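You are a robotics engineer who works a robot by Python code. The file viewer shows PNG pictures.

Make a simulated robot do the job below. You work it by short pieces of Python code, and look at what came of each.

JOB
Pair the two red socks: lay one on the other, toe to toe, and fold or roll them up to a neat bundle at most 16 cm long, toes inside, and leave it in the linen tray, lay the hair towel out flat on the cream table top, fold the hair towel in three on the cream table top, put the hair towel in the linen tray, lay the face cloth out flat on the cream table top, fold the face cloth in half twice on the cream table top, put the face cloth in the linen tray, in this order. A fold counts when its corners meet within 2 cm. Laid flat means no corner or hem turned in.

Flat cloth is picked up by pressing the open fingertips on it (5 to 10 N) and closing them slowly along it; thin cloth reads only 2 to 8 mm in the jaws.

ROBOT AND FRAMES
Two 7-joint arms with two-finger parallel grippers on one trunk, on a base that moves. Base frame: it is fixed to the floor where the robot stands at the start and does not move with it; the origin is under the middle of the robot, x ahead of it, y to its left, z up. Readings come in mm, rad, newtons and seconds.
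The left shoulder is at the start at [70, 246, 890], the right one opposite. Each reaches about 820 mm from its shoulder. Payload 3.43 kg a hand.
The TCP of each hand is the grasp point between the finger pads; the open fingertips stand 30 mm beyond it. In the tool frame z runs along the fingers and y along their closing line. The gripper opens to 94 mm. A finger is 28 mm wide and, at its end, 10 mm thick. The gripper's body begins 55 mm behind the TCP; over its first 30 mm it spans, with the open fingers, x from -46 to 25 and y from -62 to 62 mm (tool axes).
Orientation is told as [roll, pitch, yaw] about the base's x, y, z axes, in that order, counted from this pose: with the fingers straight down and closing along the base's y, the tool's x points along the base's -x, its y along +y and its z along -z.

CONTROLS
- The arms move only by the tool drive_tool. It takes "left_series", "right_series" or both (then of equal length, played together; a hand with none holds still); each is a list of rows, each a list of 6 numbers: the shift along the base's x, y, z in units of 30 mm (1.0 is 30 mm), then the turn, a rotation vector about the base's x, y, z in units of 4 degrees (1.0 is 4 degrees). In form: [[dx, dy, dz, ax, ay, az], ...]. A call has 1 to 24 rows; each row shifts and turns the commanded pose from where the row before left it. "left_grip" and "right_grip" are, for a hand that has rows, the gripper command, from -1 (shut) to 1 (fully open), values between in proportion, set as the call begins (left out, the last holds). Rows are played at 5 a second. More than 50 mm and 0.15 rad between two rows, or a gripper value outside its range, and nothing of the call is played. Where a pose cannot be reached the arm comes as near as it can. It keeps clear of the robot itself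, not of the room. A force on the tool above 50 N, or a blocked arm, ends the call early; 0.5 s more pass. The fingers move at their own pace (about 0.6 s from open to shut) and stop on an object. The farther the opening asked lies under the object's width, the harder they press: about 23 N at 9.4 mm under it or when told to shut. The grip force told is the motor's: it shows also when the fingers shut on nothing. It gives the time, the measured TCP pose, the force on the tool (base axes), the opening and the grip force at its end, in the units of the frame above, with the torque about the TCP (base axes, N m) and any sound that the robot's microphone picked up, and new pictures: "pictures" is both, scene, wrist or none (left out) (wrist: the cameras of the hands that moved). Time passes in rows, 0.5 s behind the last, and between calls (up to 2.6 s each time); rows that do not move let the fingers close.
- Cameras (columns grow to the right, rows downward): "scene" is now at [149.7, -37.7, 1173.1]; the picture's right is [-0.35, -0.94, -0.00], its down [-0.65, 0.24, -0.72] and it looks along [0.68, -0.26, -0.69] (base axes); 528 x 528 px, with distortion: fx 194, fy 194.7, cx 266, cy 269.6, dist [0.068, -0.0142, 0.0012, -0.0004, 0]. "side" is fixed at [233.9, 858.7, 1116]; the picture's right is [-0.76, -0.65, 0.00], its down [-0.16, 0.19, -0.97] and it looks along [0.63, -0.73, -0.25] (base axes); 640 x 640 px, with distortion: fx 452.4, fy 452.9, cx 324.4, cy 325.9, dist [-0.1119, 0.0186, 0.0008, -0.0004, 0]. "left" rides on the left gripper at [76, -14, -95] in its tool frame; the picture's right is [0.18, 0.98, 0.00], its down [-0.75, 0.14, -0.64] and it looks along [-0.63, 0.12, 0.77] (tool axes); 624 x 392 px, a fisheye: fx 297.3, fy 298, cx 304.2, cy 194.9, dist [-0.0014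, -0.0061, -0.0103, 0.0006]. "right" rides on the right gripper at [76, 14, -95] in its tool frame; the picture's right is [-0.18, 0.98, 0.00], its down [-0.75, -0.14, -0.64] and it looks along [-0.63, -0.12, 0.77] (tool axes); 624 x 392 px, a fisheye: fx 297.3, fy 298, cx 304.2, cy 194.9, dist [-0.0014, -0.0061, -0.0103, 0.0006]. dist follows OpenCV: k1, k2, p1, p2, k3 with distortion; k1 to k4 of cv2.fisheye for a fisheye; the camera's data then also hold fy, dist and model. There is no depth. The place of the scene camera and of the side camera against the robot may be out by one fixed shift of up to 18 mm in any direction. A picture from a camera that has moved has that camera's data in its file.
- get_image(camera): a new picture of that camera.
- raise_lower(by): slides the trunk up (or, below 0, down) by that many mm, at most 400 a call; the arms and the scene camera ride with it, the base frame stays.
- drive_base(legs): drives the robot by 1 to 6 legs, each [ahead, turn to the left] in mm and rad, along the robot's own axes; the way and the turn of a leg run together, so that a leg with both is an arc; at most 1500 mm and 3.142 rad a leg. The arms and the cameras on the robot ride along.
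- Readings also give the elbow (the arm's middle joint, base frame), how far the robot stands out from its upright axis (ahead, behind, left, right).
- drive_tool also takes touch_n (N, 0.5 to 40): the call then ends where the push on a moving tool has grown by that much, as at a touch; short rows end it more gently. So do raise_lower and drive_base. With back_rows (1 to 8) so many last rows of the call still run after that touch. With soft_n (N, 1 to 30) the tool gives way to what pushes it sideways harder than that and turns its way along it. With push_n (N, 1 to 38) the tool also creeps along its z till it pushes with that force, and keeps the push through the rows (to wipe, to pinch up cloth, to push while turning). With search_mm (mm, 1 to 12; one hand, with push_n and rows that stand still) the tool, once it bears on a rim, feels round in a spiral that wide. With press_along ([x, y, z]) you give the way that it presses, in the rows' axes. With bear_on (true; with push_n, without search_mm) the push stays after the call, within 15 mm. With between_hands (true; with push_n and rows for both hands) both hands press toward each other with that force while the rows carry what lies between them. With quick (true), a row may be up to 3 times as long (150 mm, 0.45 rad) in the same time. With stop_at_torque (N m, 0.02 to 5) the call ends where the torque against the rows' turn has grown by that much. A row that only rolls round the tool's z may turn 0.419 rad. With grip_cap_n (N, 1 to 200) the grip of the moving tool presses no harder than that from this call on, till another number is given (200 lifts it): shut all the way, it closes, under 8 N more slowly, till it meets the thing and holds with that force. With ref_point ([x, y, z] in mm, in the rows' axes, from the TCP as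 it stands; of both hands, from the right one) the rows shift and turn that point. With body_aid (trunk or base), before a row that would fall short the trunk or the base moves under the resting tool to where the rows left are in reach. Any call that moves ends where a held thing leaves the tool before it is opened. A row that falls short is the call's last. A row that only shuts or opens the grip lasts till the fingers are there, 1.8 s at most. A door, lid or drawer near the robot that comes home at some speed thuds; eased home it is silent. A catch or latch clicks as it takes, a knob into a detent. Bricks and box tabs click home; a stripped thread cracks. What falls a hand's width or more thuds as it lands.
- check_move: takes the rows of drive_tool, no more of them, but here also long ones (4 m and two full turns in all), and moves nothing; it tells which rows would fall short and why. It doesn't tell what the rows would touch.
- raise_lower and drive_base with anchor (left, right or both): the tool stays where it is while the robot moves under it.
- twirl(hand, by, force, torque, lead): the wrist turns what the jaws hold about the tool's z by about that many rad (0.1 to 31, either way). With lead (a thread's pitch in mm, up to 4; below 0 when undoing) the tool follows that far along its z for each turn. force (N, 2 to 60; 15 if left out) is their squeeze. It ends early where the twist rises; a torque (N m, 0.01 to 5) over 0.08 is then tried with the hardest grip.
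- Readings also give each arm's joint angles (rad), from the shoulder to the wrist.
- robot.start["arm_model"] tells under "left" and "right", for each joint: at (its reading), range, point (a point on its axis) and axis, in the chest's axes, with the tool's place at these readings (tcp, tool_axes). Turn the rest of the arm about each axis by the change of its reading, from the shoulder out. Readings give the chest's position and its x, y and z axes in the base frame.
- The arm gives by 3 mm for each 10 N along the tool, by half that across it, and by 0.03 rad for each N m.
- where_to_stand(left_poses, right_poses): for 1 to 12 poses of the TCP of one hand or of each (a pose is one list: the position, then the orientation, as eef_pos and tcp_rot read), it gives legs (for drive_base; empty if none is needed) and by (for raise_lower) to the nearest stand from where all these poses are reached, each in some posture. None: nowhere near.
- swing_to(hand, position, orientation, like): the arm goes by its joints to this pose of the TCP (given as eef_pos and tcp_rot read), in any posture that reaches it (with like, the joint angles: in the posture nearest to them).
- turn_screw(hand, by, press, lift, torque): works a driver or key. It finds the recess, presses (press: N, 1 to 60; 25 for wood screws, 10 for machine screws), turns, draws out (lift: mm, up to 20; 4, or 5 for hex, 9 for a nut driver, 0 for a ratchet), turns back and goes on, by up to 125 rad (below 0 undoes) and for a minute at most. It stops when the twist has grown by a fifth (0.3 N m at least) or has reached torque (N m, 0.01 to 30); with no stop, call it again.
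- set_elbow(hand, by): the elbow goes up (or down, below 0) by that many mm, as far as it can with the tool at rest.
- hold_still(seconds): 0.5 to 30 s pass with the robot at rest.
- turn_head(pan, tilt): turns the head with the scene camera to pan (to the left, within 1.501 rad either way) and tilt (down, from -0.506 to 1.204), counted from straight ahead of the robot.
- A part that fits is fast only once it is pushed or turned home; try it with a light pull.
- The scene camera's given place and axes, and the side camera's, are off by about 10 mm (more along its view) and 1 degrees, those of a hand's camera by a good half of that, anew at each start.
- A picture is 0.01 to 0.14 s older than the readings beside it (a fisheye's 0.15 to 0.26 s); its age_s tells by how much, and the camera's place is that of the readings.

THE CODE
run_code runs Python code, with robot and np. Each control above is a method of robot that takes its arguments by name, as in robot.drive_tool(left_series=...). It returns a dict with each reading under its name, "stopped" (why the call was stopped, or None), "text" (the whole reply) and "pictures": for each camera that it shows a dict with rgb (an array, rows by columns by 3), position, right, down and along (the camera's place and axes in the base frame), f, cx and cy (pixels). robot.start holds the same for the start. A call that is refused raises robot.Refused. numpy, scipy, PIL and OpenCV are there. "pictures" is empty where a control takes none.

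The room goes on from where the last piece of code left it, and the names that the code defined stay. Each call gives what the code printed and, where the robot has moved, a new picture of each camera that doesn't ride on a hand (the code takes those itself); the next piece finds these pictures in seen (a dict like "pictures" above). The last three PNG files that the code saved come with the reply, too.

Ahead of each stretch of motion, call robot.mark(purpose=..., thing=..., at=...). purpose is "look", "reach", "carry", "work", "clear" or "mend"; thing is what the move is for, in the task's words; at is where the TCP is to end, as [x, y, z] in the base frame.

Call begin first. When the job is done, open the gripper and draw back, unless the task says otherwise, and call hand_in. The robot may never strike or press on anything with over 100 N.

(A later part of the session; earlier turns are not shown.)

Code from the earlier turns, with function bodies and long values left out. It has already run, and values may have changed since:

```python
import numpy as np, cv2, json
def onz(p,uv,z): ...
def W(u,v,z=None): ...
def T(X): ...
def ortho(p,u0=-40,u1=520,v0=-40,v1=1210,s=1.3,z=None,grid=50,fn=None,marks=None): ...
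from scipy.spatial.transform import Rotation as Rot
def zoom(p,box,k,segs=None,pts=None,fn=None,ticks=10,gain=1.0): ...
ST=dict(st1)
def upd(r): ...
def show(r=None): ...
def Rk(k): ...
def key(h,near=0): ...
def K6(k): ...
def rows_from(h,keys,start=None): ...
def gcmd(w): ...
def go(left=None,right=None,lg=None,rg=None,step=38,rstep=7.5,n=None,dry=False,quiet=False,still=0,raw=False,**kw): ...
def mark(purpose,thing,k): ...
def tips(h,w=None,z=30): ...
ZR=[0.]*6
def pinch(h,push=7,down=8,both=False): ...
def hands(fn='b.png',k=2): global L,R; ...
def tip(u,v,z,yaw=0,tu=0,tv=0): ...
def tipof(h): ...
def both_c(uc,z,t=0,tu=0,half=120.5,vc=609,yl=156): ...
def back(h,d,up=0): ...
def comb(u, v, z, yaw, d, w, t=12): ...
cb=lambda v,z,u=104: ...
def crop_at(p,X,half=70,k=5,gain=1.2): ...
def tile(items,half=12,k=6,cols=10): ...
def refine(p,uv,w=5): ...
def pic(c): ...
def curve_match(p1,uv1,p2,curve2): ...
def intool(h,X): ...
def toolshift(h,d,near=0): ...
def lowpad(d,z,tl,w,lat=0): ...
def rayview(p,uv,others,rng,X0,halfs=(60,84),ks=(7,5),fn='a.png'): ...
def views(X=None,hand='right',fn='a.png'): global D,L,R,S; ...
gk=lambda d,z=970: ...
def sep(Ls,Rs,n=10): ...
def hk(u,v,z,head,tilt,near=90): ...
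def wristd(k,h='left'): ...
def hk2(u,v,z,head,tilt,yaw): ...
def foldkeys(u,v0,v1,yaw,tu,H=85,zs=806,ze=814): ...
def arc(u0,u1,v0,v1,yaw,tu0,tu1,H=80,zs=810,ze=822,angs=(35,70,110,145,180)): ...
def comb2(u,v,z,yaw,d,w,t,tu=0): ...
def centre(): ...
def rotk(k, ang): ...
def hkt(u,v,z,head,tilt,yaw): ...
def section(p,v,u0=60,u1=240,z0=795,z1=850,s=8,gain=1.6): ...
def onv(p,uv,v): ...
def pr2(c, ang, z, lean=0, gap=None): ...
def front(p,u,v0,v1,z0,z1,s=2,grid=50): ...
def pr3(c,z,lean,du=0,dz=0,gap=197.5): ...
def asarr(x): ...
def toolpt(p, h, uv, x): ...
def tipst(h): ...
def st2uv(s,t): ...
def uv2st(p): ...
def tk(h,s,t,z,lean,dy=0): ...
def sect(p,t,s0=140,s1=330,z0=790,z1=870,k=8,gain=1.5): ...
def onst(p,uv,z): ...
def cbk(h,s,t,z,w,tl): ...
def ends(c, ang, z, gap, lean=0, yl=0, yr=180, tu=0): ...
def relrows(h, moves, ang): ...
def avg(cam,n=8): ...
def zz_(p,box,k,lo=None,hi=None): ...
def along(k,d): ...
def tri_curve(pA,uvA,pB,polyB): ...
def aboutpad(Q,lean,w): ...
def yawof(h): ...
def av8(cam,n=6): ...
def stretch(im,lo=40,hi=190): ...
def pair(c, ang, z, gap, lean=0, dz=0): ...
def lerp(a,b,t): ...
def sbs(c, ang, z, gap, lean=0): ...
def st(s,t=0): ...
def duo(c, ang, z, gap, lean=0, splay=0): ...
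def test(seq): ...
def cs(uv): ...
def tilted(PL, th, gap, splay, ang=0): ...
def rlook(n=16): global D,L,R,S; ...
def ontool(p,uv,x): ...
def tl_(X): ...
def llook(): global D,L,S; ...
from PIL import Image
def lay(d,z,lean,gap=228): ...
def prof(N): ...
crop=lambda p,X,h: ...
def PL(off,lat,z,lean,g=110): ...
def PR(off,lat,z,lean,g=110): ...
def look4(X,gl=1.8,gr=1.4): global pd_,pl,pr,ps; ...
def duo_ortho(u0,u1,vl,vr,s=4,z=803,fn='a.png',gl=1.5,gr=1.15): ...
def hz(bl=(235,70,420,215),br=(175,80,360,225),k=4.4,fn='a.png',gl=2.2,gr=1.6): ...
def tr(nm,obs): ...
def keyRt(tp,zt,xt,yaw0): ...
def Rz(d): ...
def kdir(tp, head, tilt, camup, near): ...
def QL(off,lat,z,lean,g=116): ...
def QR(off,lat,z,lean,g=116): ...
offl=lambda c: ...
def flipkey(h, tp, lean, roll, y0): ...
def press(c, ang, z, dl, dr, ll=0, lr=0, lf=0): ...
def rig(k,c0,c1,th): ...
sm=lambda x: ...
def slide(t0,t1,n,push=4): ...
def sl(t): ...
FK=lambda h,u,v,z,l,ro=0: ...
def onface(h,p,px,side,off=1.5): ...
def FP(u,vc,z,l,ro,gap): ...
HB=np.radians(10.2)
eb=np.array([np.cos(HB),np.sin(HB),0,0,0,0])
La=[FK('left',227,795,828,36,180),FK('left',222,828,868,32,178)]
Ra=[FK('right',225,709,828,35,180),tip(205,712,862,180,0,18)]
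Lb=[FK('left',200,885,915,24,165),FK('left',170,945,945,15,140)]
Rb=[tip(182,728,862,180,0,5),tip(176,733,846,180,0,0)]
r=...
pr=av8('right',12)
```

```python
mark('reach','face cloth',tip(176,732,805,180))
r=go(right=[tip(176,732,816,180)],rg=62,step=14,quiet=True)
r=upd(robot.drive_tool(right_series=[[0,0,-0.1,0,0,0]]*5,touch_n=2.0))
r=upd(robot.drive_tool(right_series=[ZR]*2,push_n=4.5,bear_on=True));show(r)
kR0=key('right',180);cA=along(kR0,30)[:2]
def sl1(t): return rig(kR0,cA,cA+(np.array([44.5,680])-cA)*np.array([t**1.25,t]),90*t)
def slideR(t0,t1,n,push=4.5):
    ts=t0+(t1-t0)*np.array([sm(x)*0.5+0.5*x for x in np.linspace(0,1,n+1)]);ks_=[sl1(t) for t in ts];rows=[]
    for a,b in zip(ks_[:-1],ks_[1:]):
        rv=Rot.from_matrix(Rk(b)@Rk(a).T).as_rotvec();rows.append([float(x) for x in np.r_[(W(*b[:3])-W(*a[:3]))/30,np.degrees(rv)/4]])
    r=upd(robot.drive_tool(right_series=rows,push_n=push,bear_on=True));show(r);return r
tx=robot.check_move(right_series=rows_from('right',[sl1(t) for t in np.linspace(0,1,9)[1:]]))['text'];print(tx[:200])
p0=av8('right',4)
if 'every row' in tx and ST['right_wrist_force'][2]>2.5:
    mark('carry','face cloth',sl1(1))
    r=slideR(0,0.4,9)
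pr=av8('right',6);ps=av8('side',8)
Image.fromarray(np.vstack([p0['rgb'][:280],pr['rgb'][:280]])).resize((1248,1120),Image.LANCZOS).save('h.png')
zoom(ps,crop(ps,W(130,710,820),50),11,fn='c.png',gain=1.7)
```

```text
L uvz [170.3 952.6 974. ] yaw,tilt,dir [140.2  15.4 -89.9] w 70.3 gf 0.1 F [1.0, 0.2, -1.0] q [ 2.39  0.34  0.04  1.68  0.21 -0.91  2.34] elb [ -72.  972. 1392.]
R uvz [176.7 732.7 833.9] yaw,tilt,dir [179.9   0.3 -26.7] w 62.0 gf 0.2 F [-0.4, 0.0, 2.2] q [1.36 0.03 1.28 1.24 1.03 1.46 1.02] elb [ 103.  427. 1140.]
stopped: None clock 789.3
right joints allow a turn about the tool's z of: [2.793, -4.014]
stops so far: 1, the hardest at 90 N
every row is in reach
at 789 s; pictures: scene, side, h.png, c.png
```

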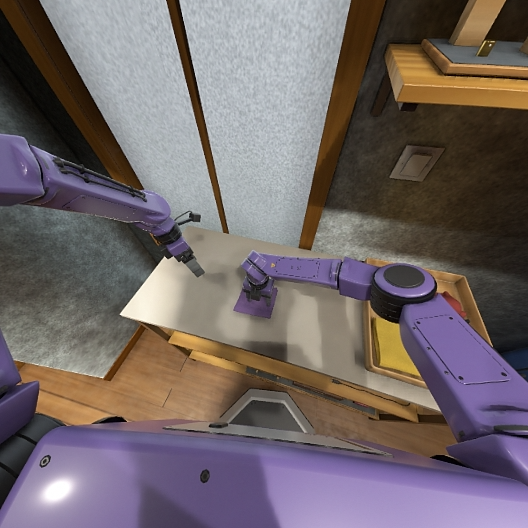

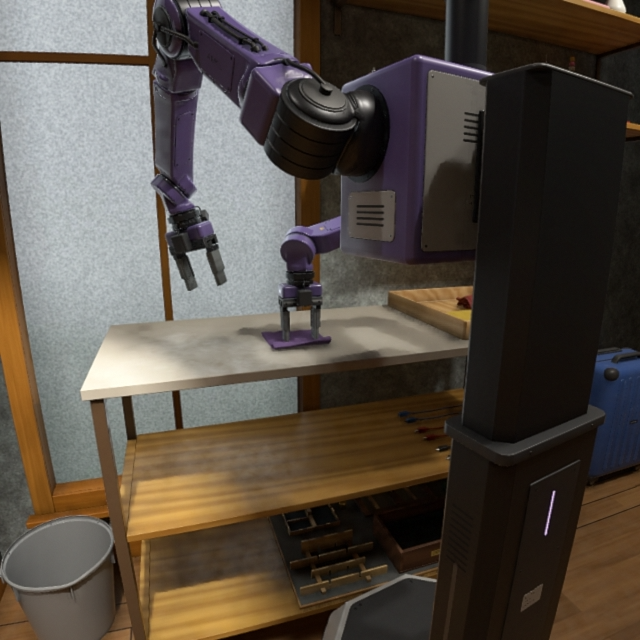

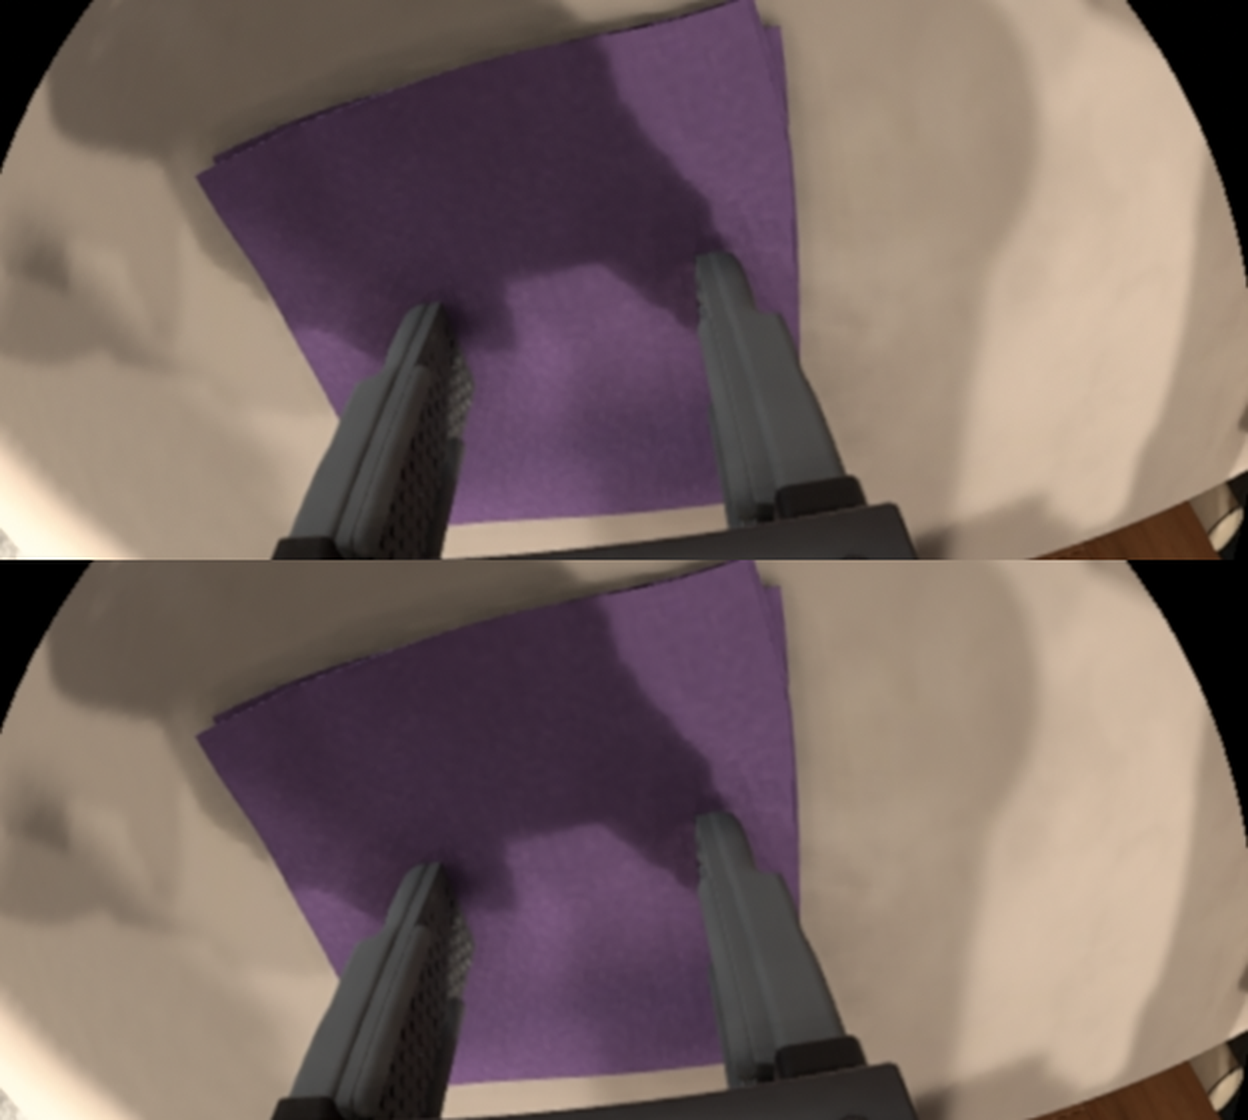

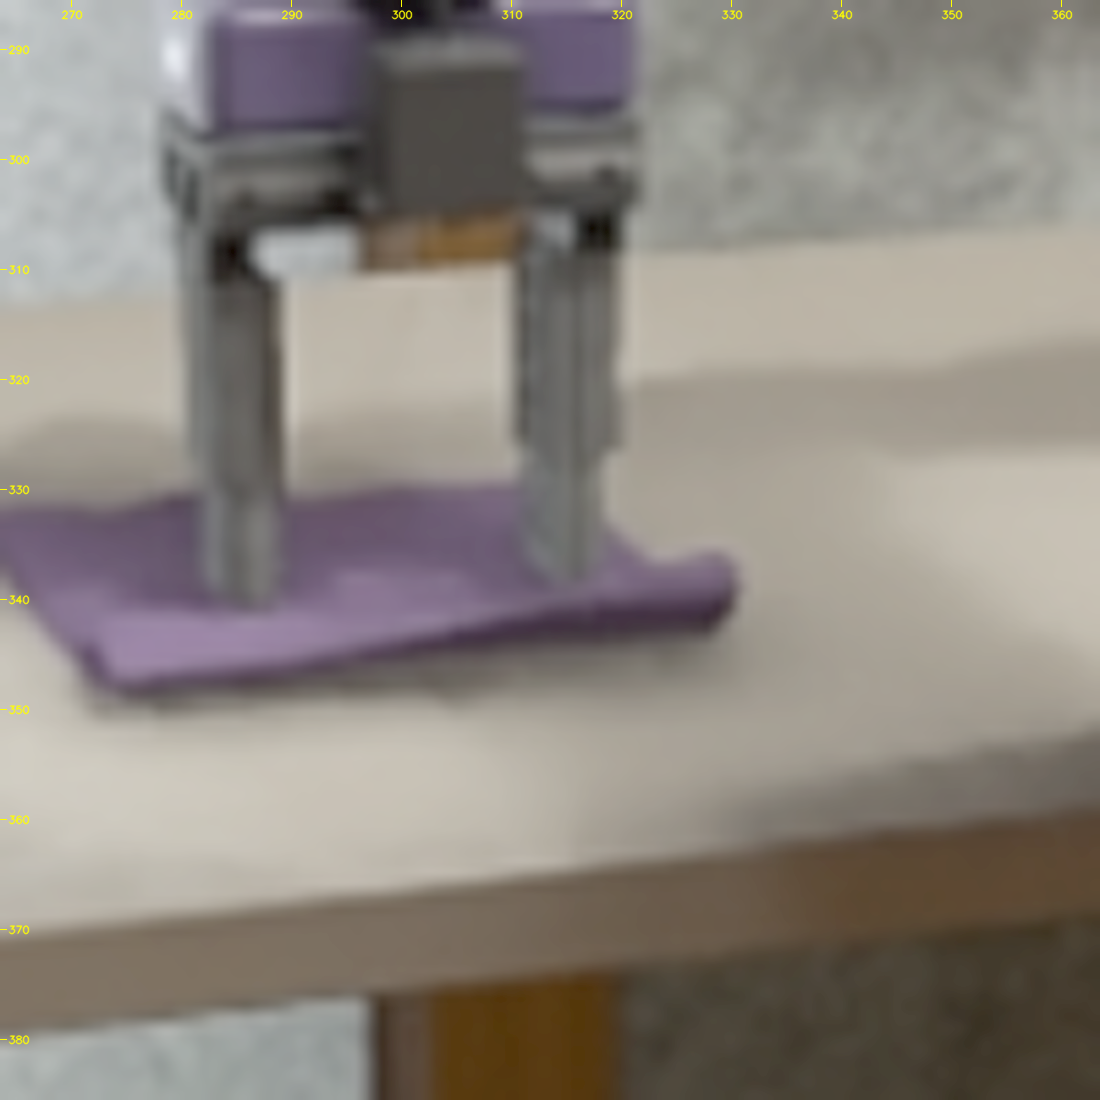

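```python
def slideR(t0,t1,n,push=4.5,pre=0):
    ts=t0+(t1-t0)*np.array([sm(x)*0.5+0.5*x for x in np.linspace(0,1,n+1)]);ks_=[sl1(t) for t in ts];rows=[ZR]*pre
    for a,b in zip(ks_[:-1],ks_[1:]):
        rv=Rot.from_matrix(Rk(b)@Rk(a).T).as_rotvec();rows.append([float(x) for x in np.r_[(W(*b[:3])-W(*a[:3]))/30,np.degrees(rv)/4]])
    r=upd(robot.drive_tool(right_series=rows,push_n=push,bear_on=True));show(r);return r
mark('carry','face cloth',sl1(1))
r=slideR(0,0.3,7,5,2)
pr=av8('right',6);ps=av8('side',8)
Image.fromarray(np.vstack([p0['rgb'][:280],pr['rgb'][:280]])).resize((1248,1120),Image.LANCZOS).save('h.png')
zoom(ps,crop(ps,W(130,710,820),50),11,fn='c.png',gain=1.7)
```

```text
L uvz [170.2 952.6 974. ] yaw,tilt,dir [140.2  15.4 -89.9] w 70.3 gf 0.0 F [-0.2, 0.5, -0.6] q [ 2.39  0.34  0.04  1.68  0.21 -0.91  2.33] elb [ -72.  972. 1392.]
R uvz [146.9 714.9 833.2] yaw,tilt,dir [-152.9    0.3   -3.9] w 61.8 gf 0.1 F [1.7, 0.3, 5.0] q [1.4  0.1  1.22 1.42 1.05 1.4  0.68] elb [ 111.  405. 1152.]
stopped: None clock 792.1
right joints allow a turn about the tool's z of: [3.316, -3.665]
stops so far: 1, the hardest at 90 N
at 792 s; pictures: scene, side, h.png, c.png
```

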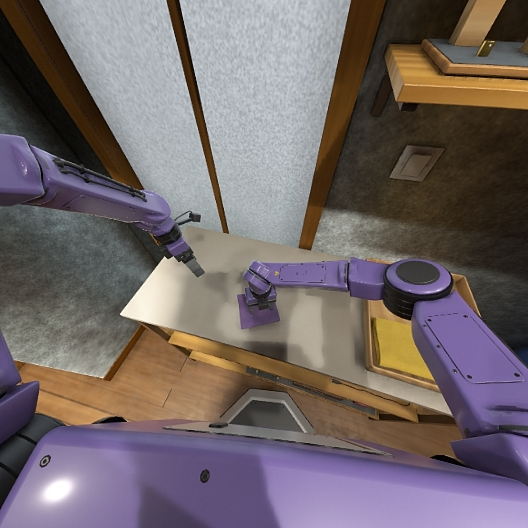

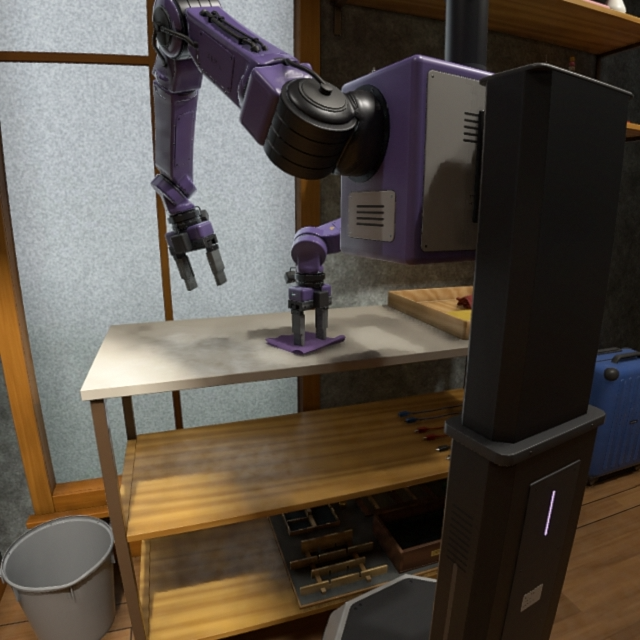

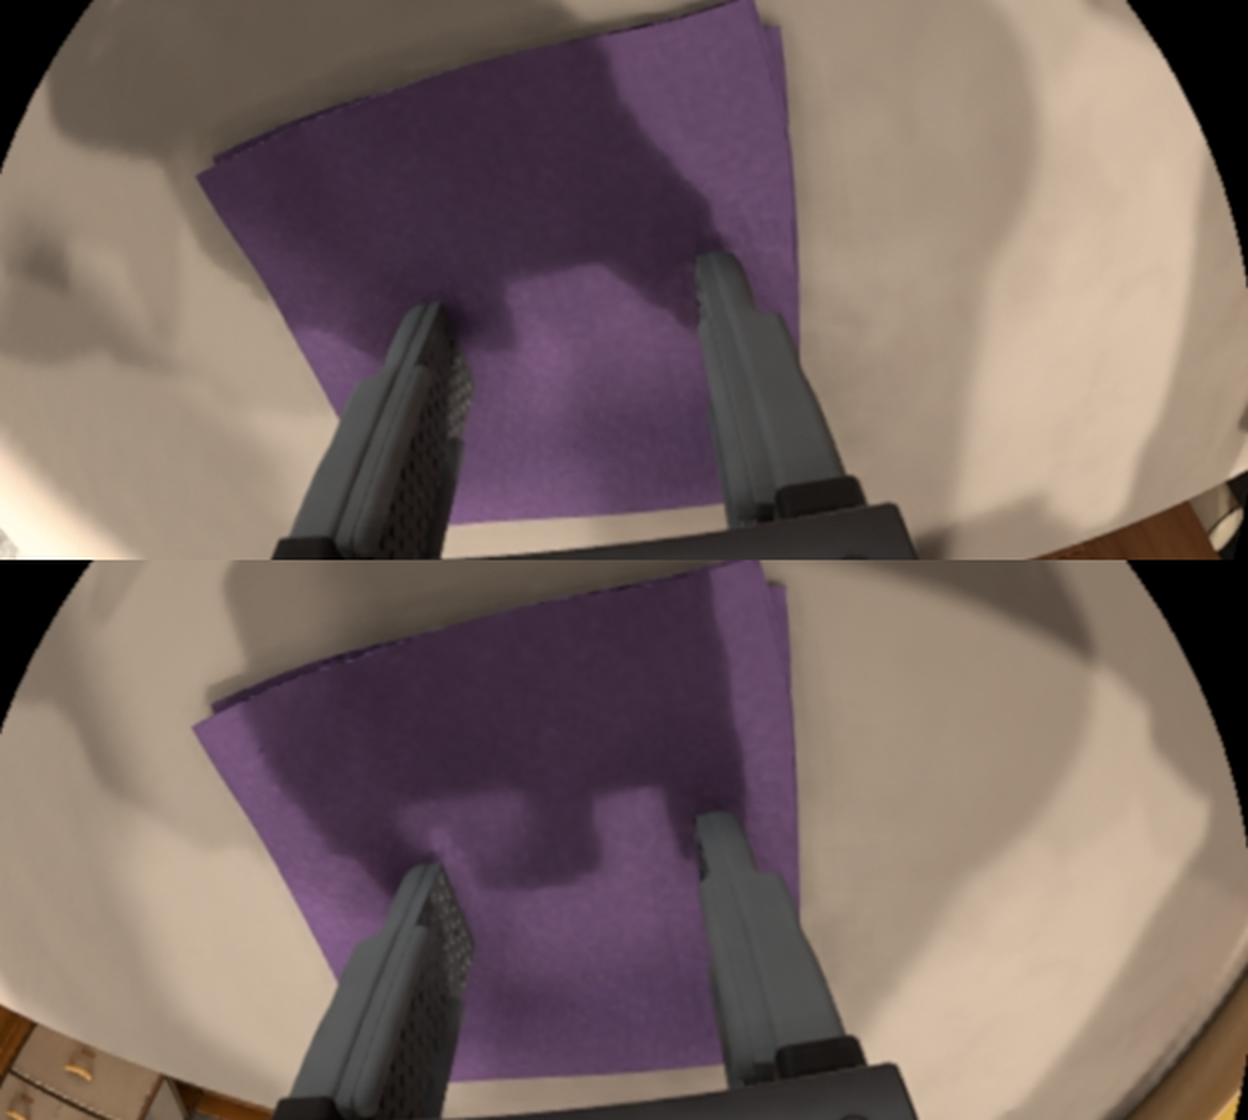

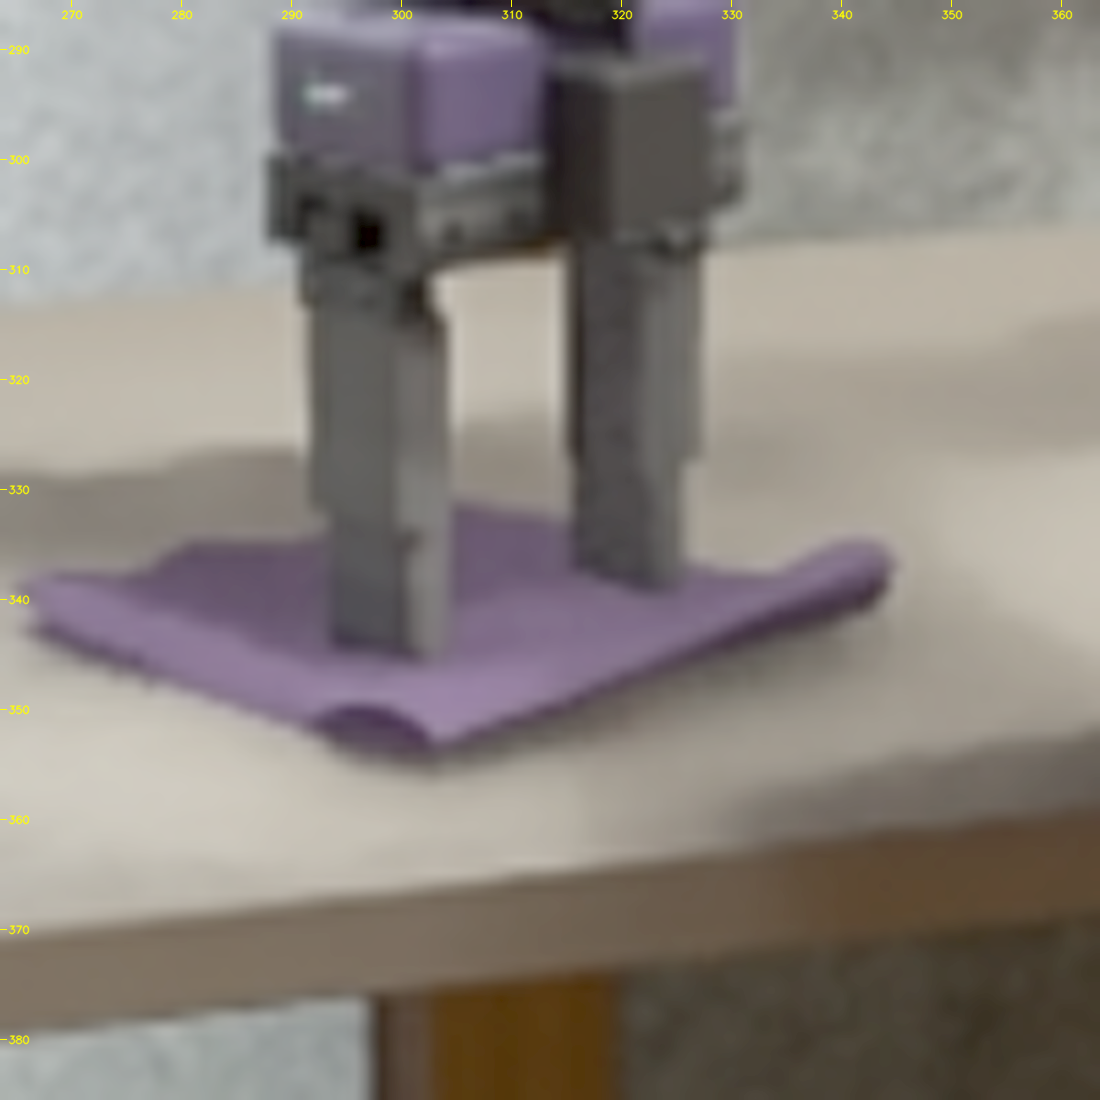

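```python
r=slideR(0.3,0.92,14,5)
pr=av8('right',6);ps=av8('side',8)
Image.fromarray(np.vstack([p0['rgb'][:280],pr['rgb'][:280]])).resize((1248,1120),Image.LANCZOS).save('h.png')
ortho(pr,-60,140,590,780,5.5,804,fn='a.png',grid=20)
zoom(ps,crop(ps,W(40,680,810),50),11,fn='c.png',gain=1.7)
```

```text
L uvz [170.4 952.5 974. ] yaw,tilt,dir [140.2  15.3 -89.9] w 70.3 gf 0.0 F [0.1, 0.2, -0.5] q [ 2.39  0.34  0.04  1.68  0.21 -0.92  2.34] elb [ -72.  972. 1392.]
R uvz [ 57.1 683.3 833.8] yaw,tilt,dir [-97.2   0.2 -52.2] w 62.1 gf 0.6 F [1.6, -0.2, 4.2] q [1.52 0.14 1.08 1.78 1.03 1.3  0.07] elb [ 116.  392. 1179.]
stopped: None clock 795.4
right joints allow a turn about the tool's z of: [4.363, -3.142]
stops so far: 1, the hardest at 90 N
at 795 s; pictures: scene, side, h.png, a.png, c.png
```

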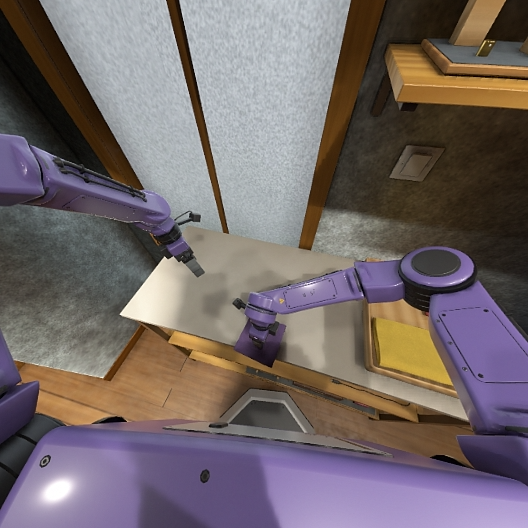

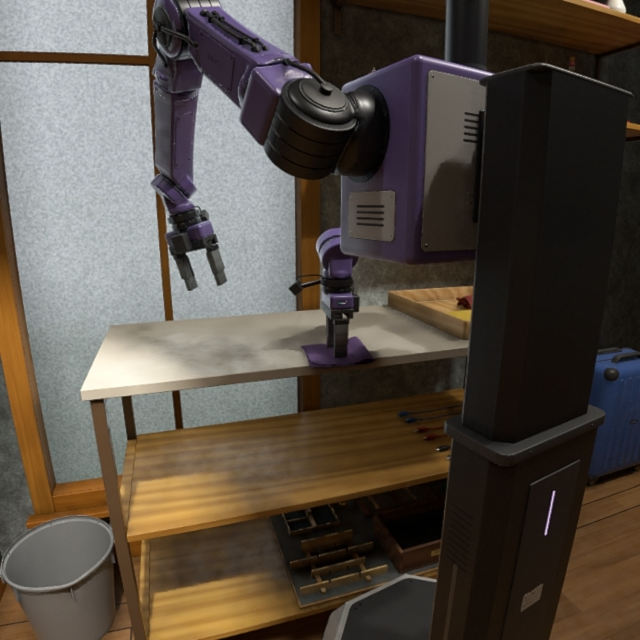

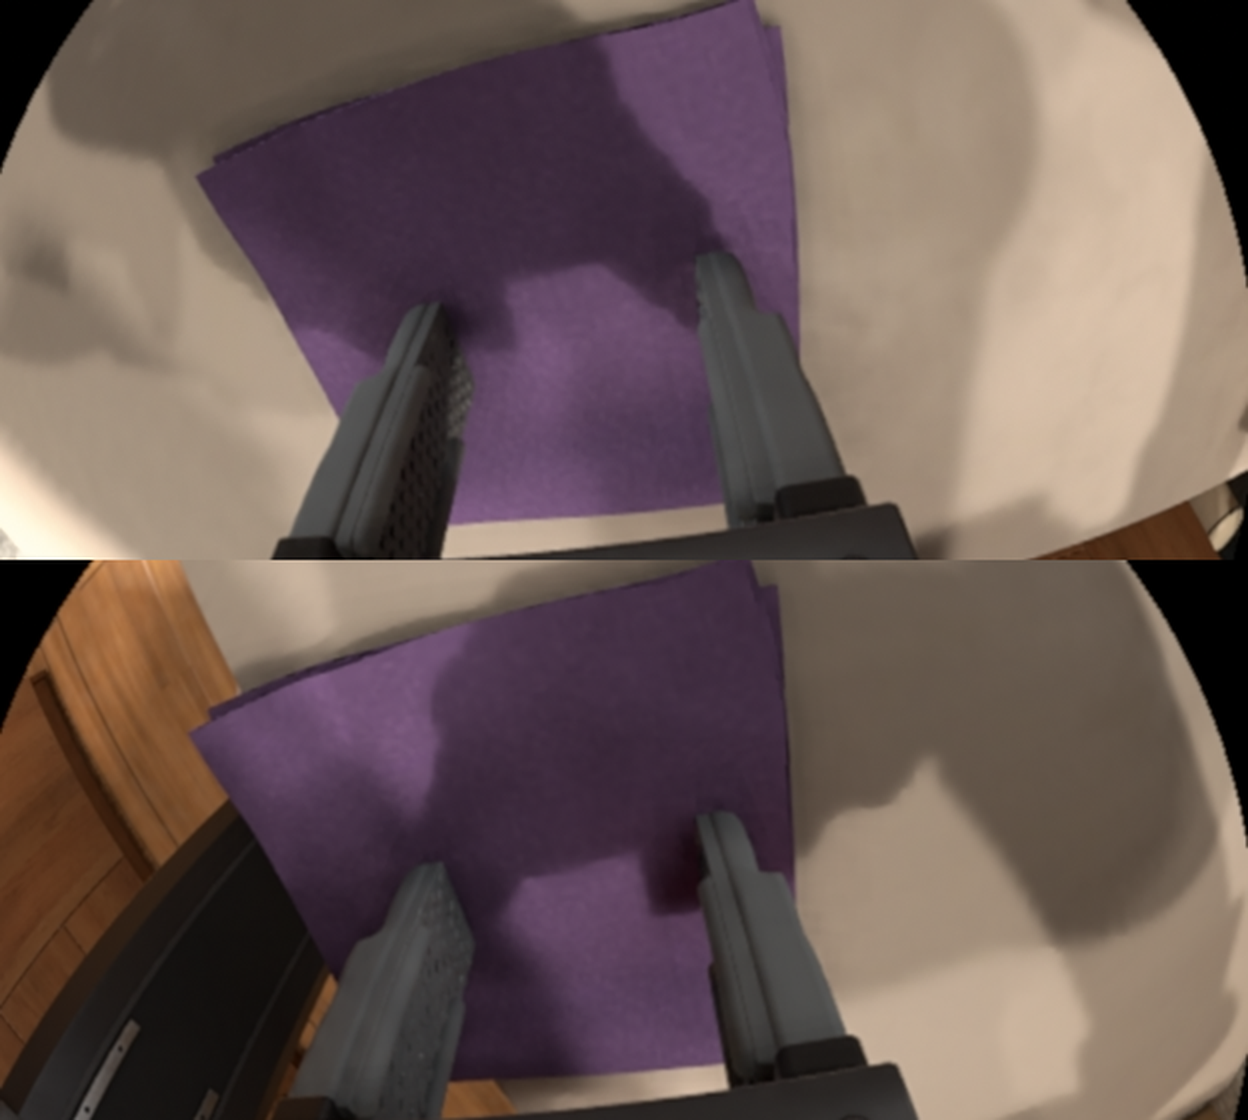

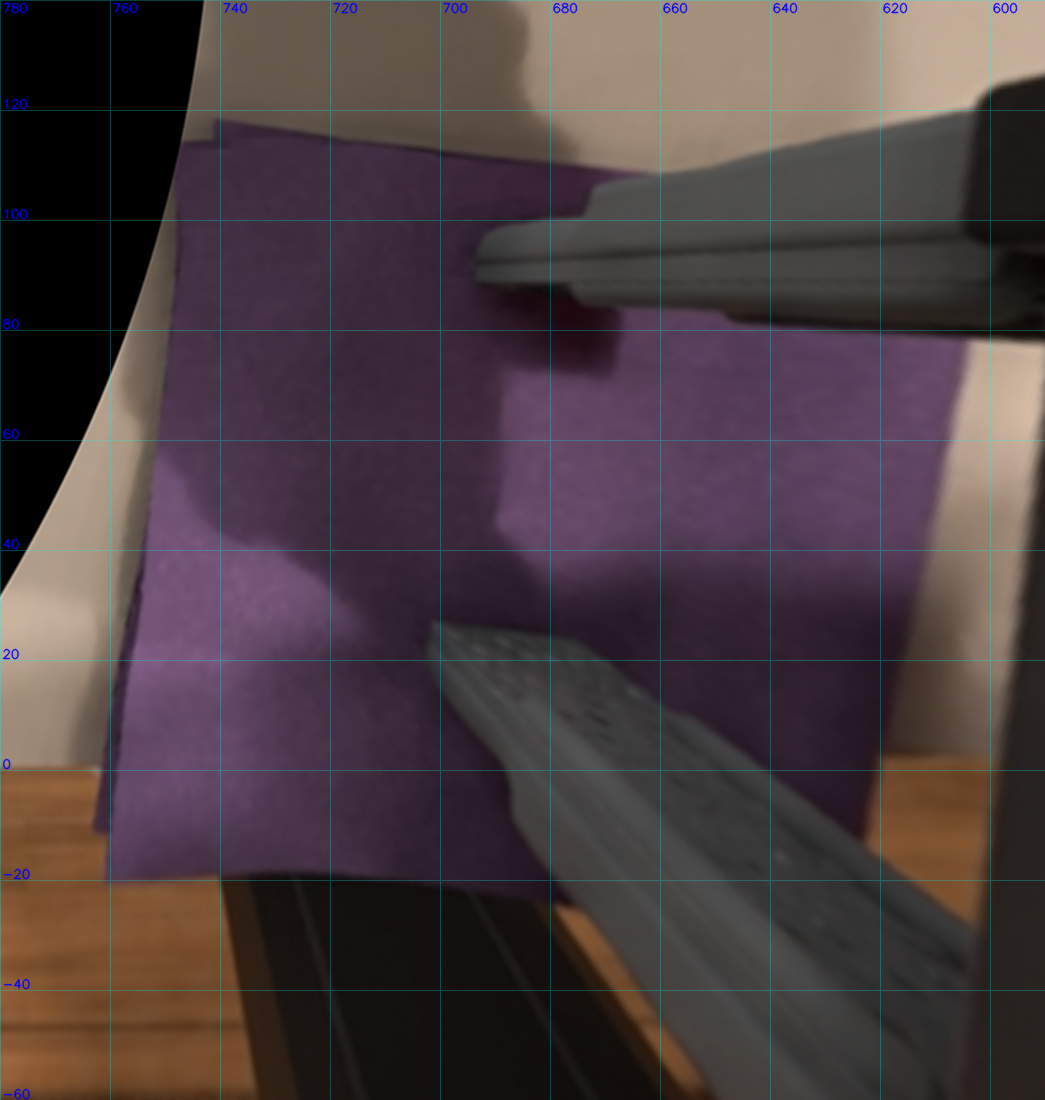

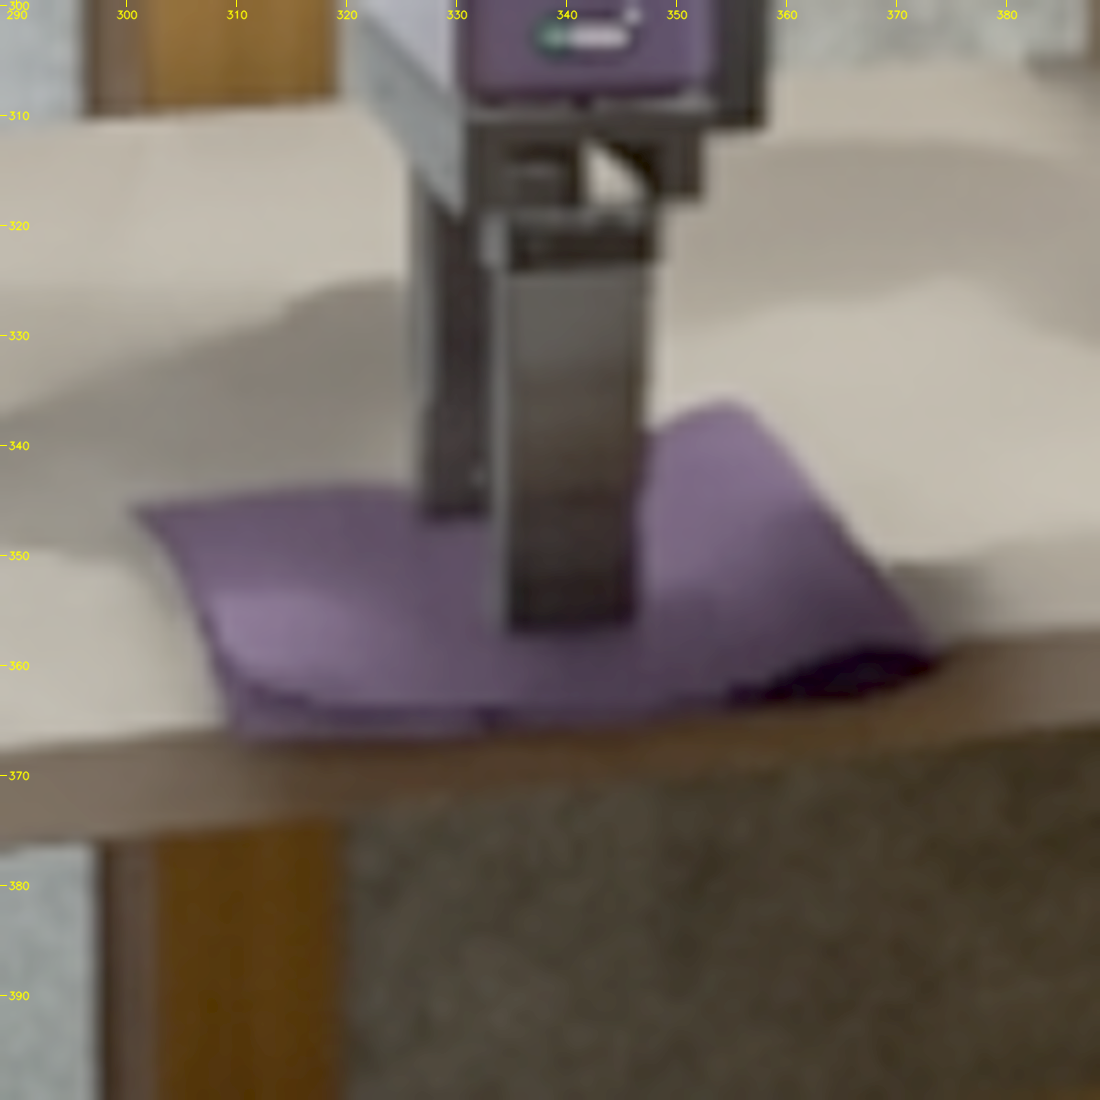

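```python
r=slideR(0.92,0.99,3,5)
k=key('right',270);t0=along(k,30)
up_=[tip(t0[0],t0[1],822,269,0,0),tip(t0[0]+6,t0[1]+10,860,270,10,0)]
r=go(right=up_,dry=True,step=16,rstep=5)
if 'every row' in r['text']:
    mark('clear','face cloth',up_[-1])
    r=go(right=up_,step=16,rstep=5,quiet=True)
pr=av8('right',6);ps=av8('side',8);pc=av8('scene',4)
ortho(pr,-60,140,590,780,5.5,804,fn='a.png',grid=20)
zoom(ps,crop(ps,W(30,680,810),50),11,fn='c.png',gain=1.7)
show();print({k:ST[k] for k in ST if k.startswith(('robot','stands','chest pos'))})
```

```text
L uvz [170.3 952.5 974. ] yaw,tilt,dir [140.2  15.2 -89.4] w 70.3 gf 0.1 F [-0.2, -0.1, 1.0] q [ 2.39  0.34  0.04  1.68  0.21 -0.91  2.34] elb [ -72.  972. 1392.]
R uvz [ 45.2 680.8 832.9] yaw,tilt,dir [-91.1   0.4  -1.1] w 62.1 gf 0.5 F [0.4, -1.4, 5.3] q [1.53 0.14 1.06 1.82 1.03 1.28 0.01] elb [ 117.  395. 1183.]
stopped: None clock 796.4
right joints allow a turn about the tool's z of: [4.538, -3.142]
stops so far: 1, the hardest at 90 N
5 rows: every row is in reach
L uvz [170.3 952.7 973.9] yaw,tilt,dir [140.2  15.4 -90.2] w 70.3 gf 0.0 F [0.1, 1.3, -0.2] q [ 2.39  0.34  0.04  1.68  0.21 -0.92  2.34] elb [ -72.  972. 1392.]
R uvz [ 45.6 689.7 887.5] yaw,tilt,dir [-89.8   9.3   2. ] w 61.8 gf 0.1 F [0.1, 0.4, 0.4] q [1.69 0.09 1.1  1.94 0.96 1.38 0.12] elb [ 114.  409. 1228.]
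{'robot x, y, heading': [501.9, 210.4, -0.355], 'stands out': [604.0, 272.0, 402.0, 319.0], 'chest position': [504.9, 209.9, 1209.0]}
at 798 s; pictures: scene, side, a.png, c.png
```

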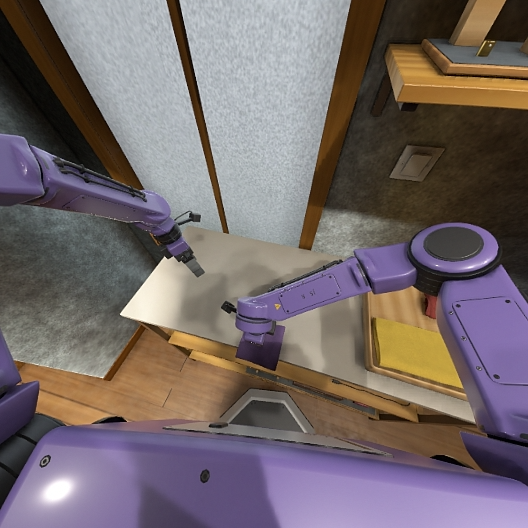

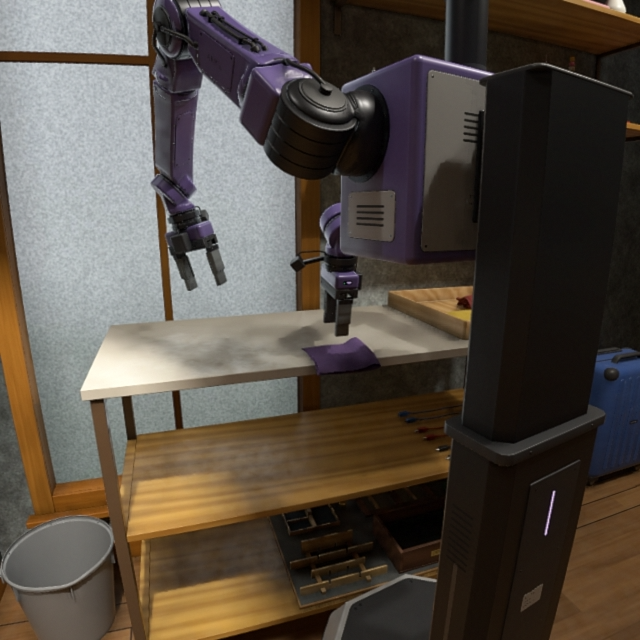

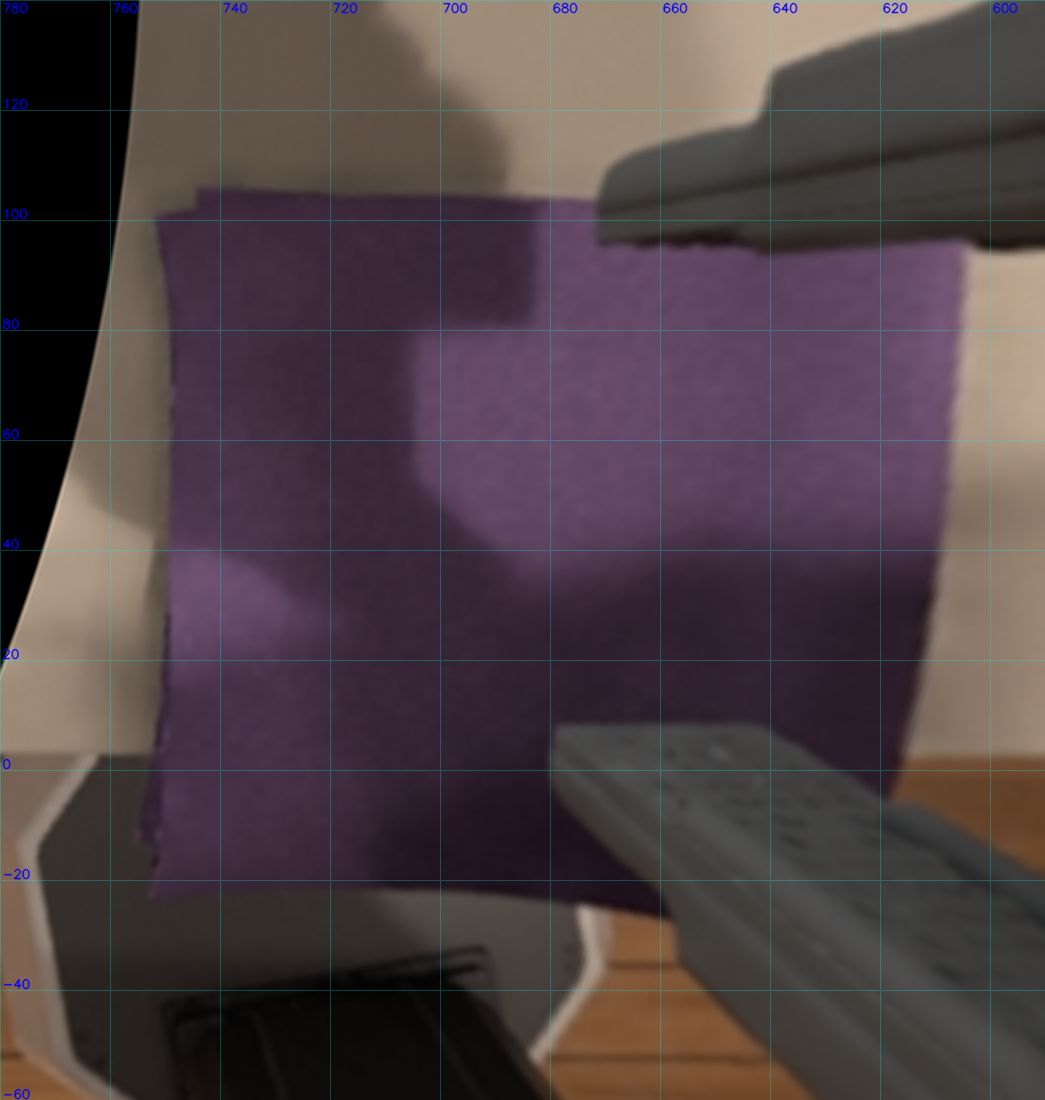

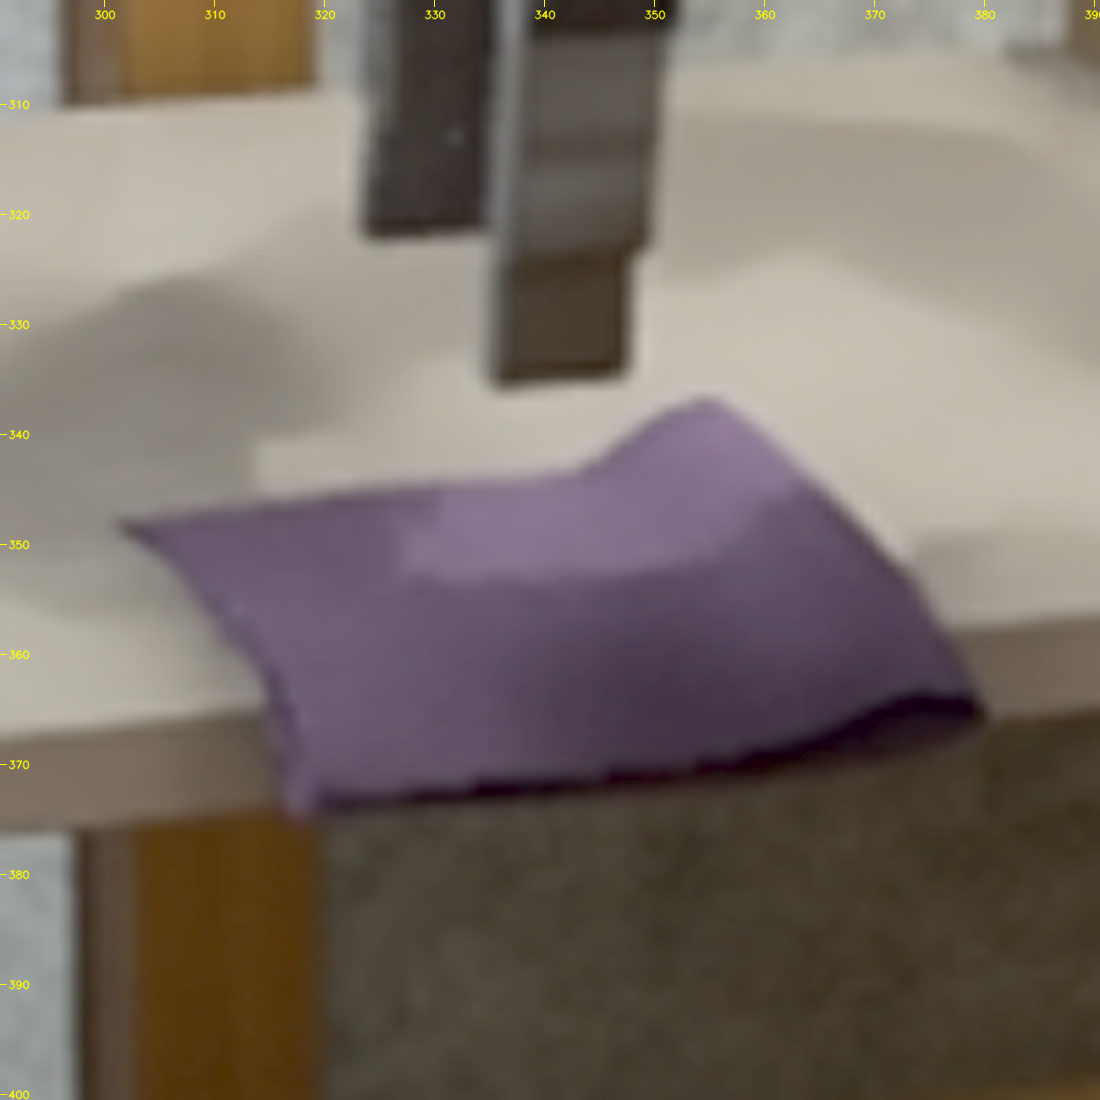

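```python
vg=684.5
fk=lambda u,z,l,v=None:tip(u,vg if v is None else v,z,270,l,0)
mark('reach','face cloth',fk(-12,800,62))
r=upd(robot.drive_base(legs=[[-118,0]]));show(r)
print(along(key('right',270),30).round(1),ST['robot x, y, heading'])
ap=[fk(-56,836,36),fk(-42,806,60)]
print(robot.check_move(right_series=rows_from('right',ap+[fk(-10,800,62),fk(20,880,45),fk(80,945,25),fk(250,960,25,430),fk(412,935,25,264),fk(350,865,30,264),fk(293,818,35,264)]))['text'][:300])
```

```text
L uvz [ 55.5 931.6 971.9] yaw,tilt,dir [140.2  15.4 -90.2] w 70.3 gf 0.1 F [-0.4, 0.4, 0.0] q [ 2.39  0.34  0.04  1.68  0.21 -0.91  2.34] elb [-184.  951. 1389.]
R uvz [-69.9 668.6 886.5] yaw,tilt,dir [-89.6   9.3   2.1] w 61.8 gf 0.0 F [0.4, -0.4, 0.1] q [1.69 0.09 1.1  1.94 0.96 1.38 0.11] elb [  -2.  385. 1226.]
stopped: None clock 799.9
stops so far: 1, the hardest at 90 N
[-6.500e+01  6.687e+02  8.569e+02  2.704e+02  9.300e+00  3.000e-01] [392.2, 250.3, -0.352]
every row is in reach
at 800 s; pictures: scene, side
```

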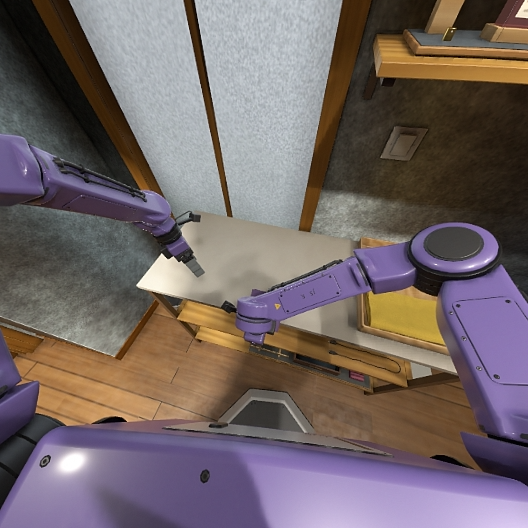

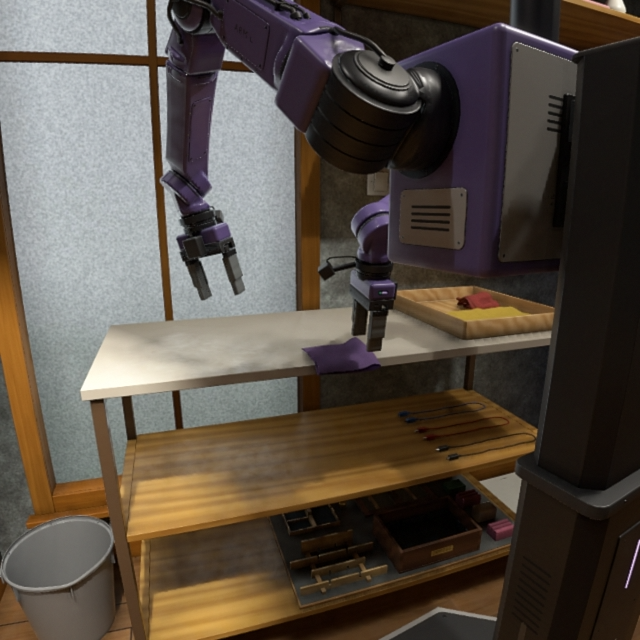

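```python
r=go(right=ap,dry=True,step=22,rstep=7)
if 'every row' in r['text']:
    r=go(right=ap,step=22,rstep=7)
pl=av8('left',8);pr=av8('right',8);ps=av8('side',10)
hands('h.png')
zoom(ps,crop(ps,W(-10,690,810),50),11,fn='c.png',gain=1.7)
zoom(pr,(200,20,440,250),5,fn='a.png',gain=1.7,ticks=20)
```

```text
10 rows: every row is in reach
L uvz [ 53.9 931.4 972.6] yaw,tilt,dir [140.2  15.3 -89.9] w 70.3 gf 0.1 F [-0.4, -0.5, -0.4] q [ 2.39  0.34  0.03  1.68  0.21 -0.92  2.34] elb [-186.  950. 1387.]
R uvz [-67.2 685.  822.3] yaw,tilt,dir [-90.1  60.1  -0.1] w 61.8 gf 0.1 F [0.1, 0.6, -0.1] q [ 1.2  -0.21  0.89  1.7  -0.52  2.38 -0.04] elb [ -52.  462. 1089.]
stopped: None clock 803.5
right joints allow a turn about the tool's z of: [3.665, -1.396]
stops so far: 1, the hardest at 90 N
at 803 s; pictures: scene, side, h.png, c.png, a.png
```

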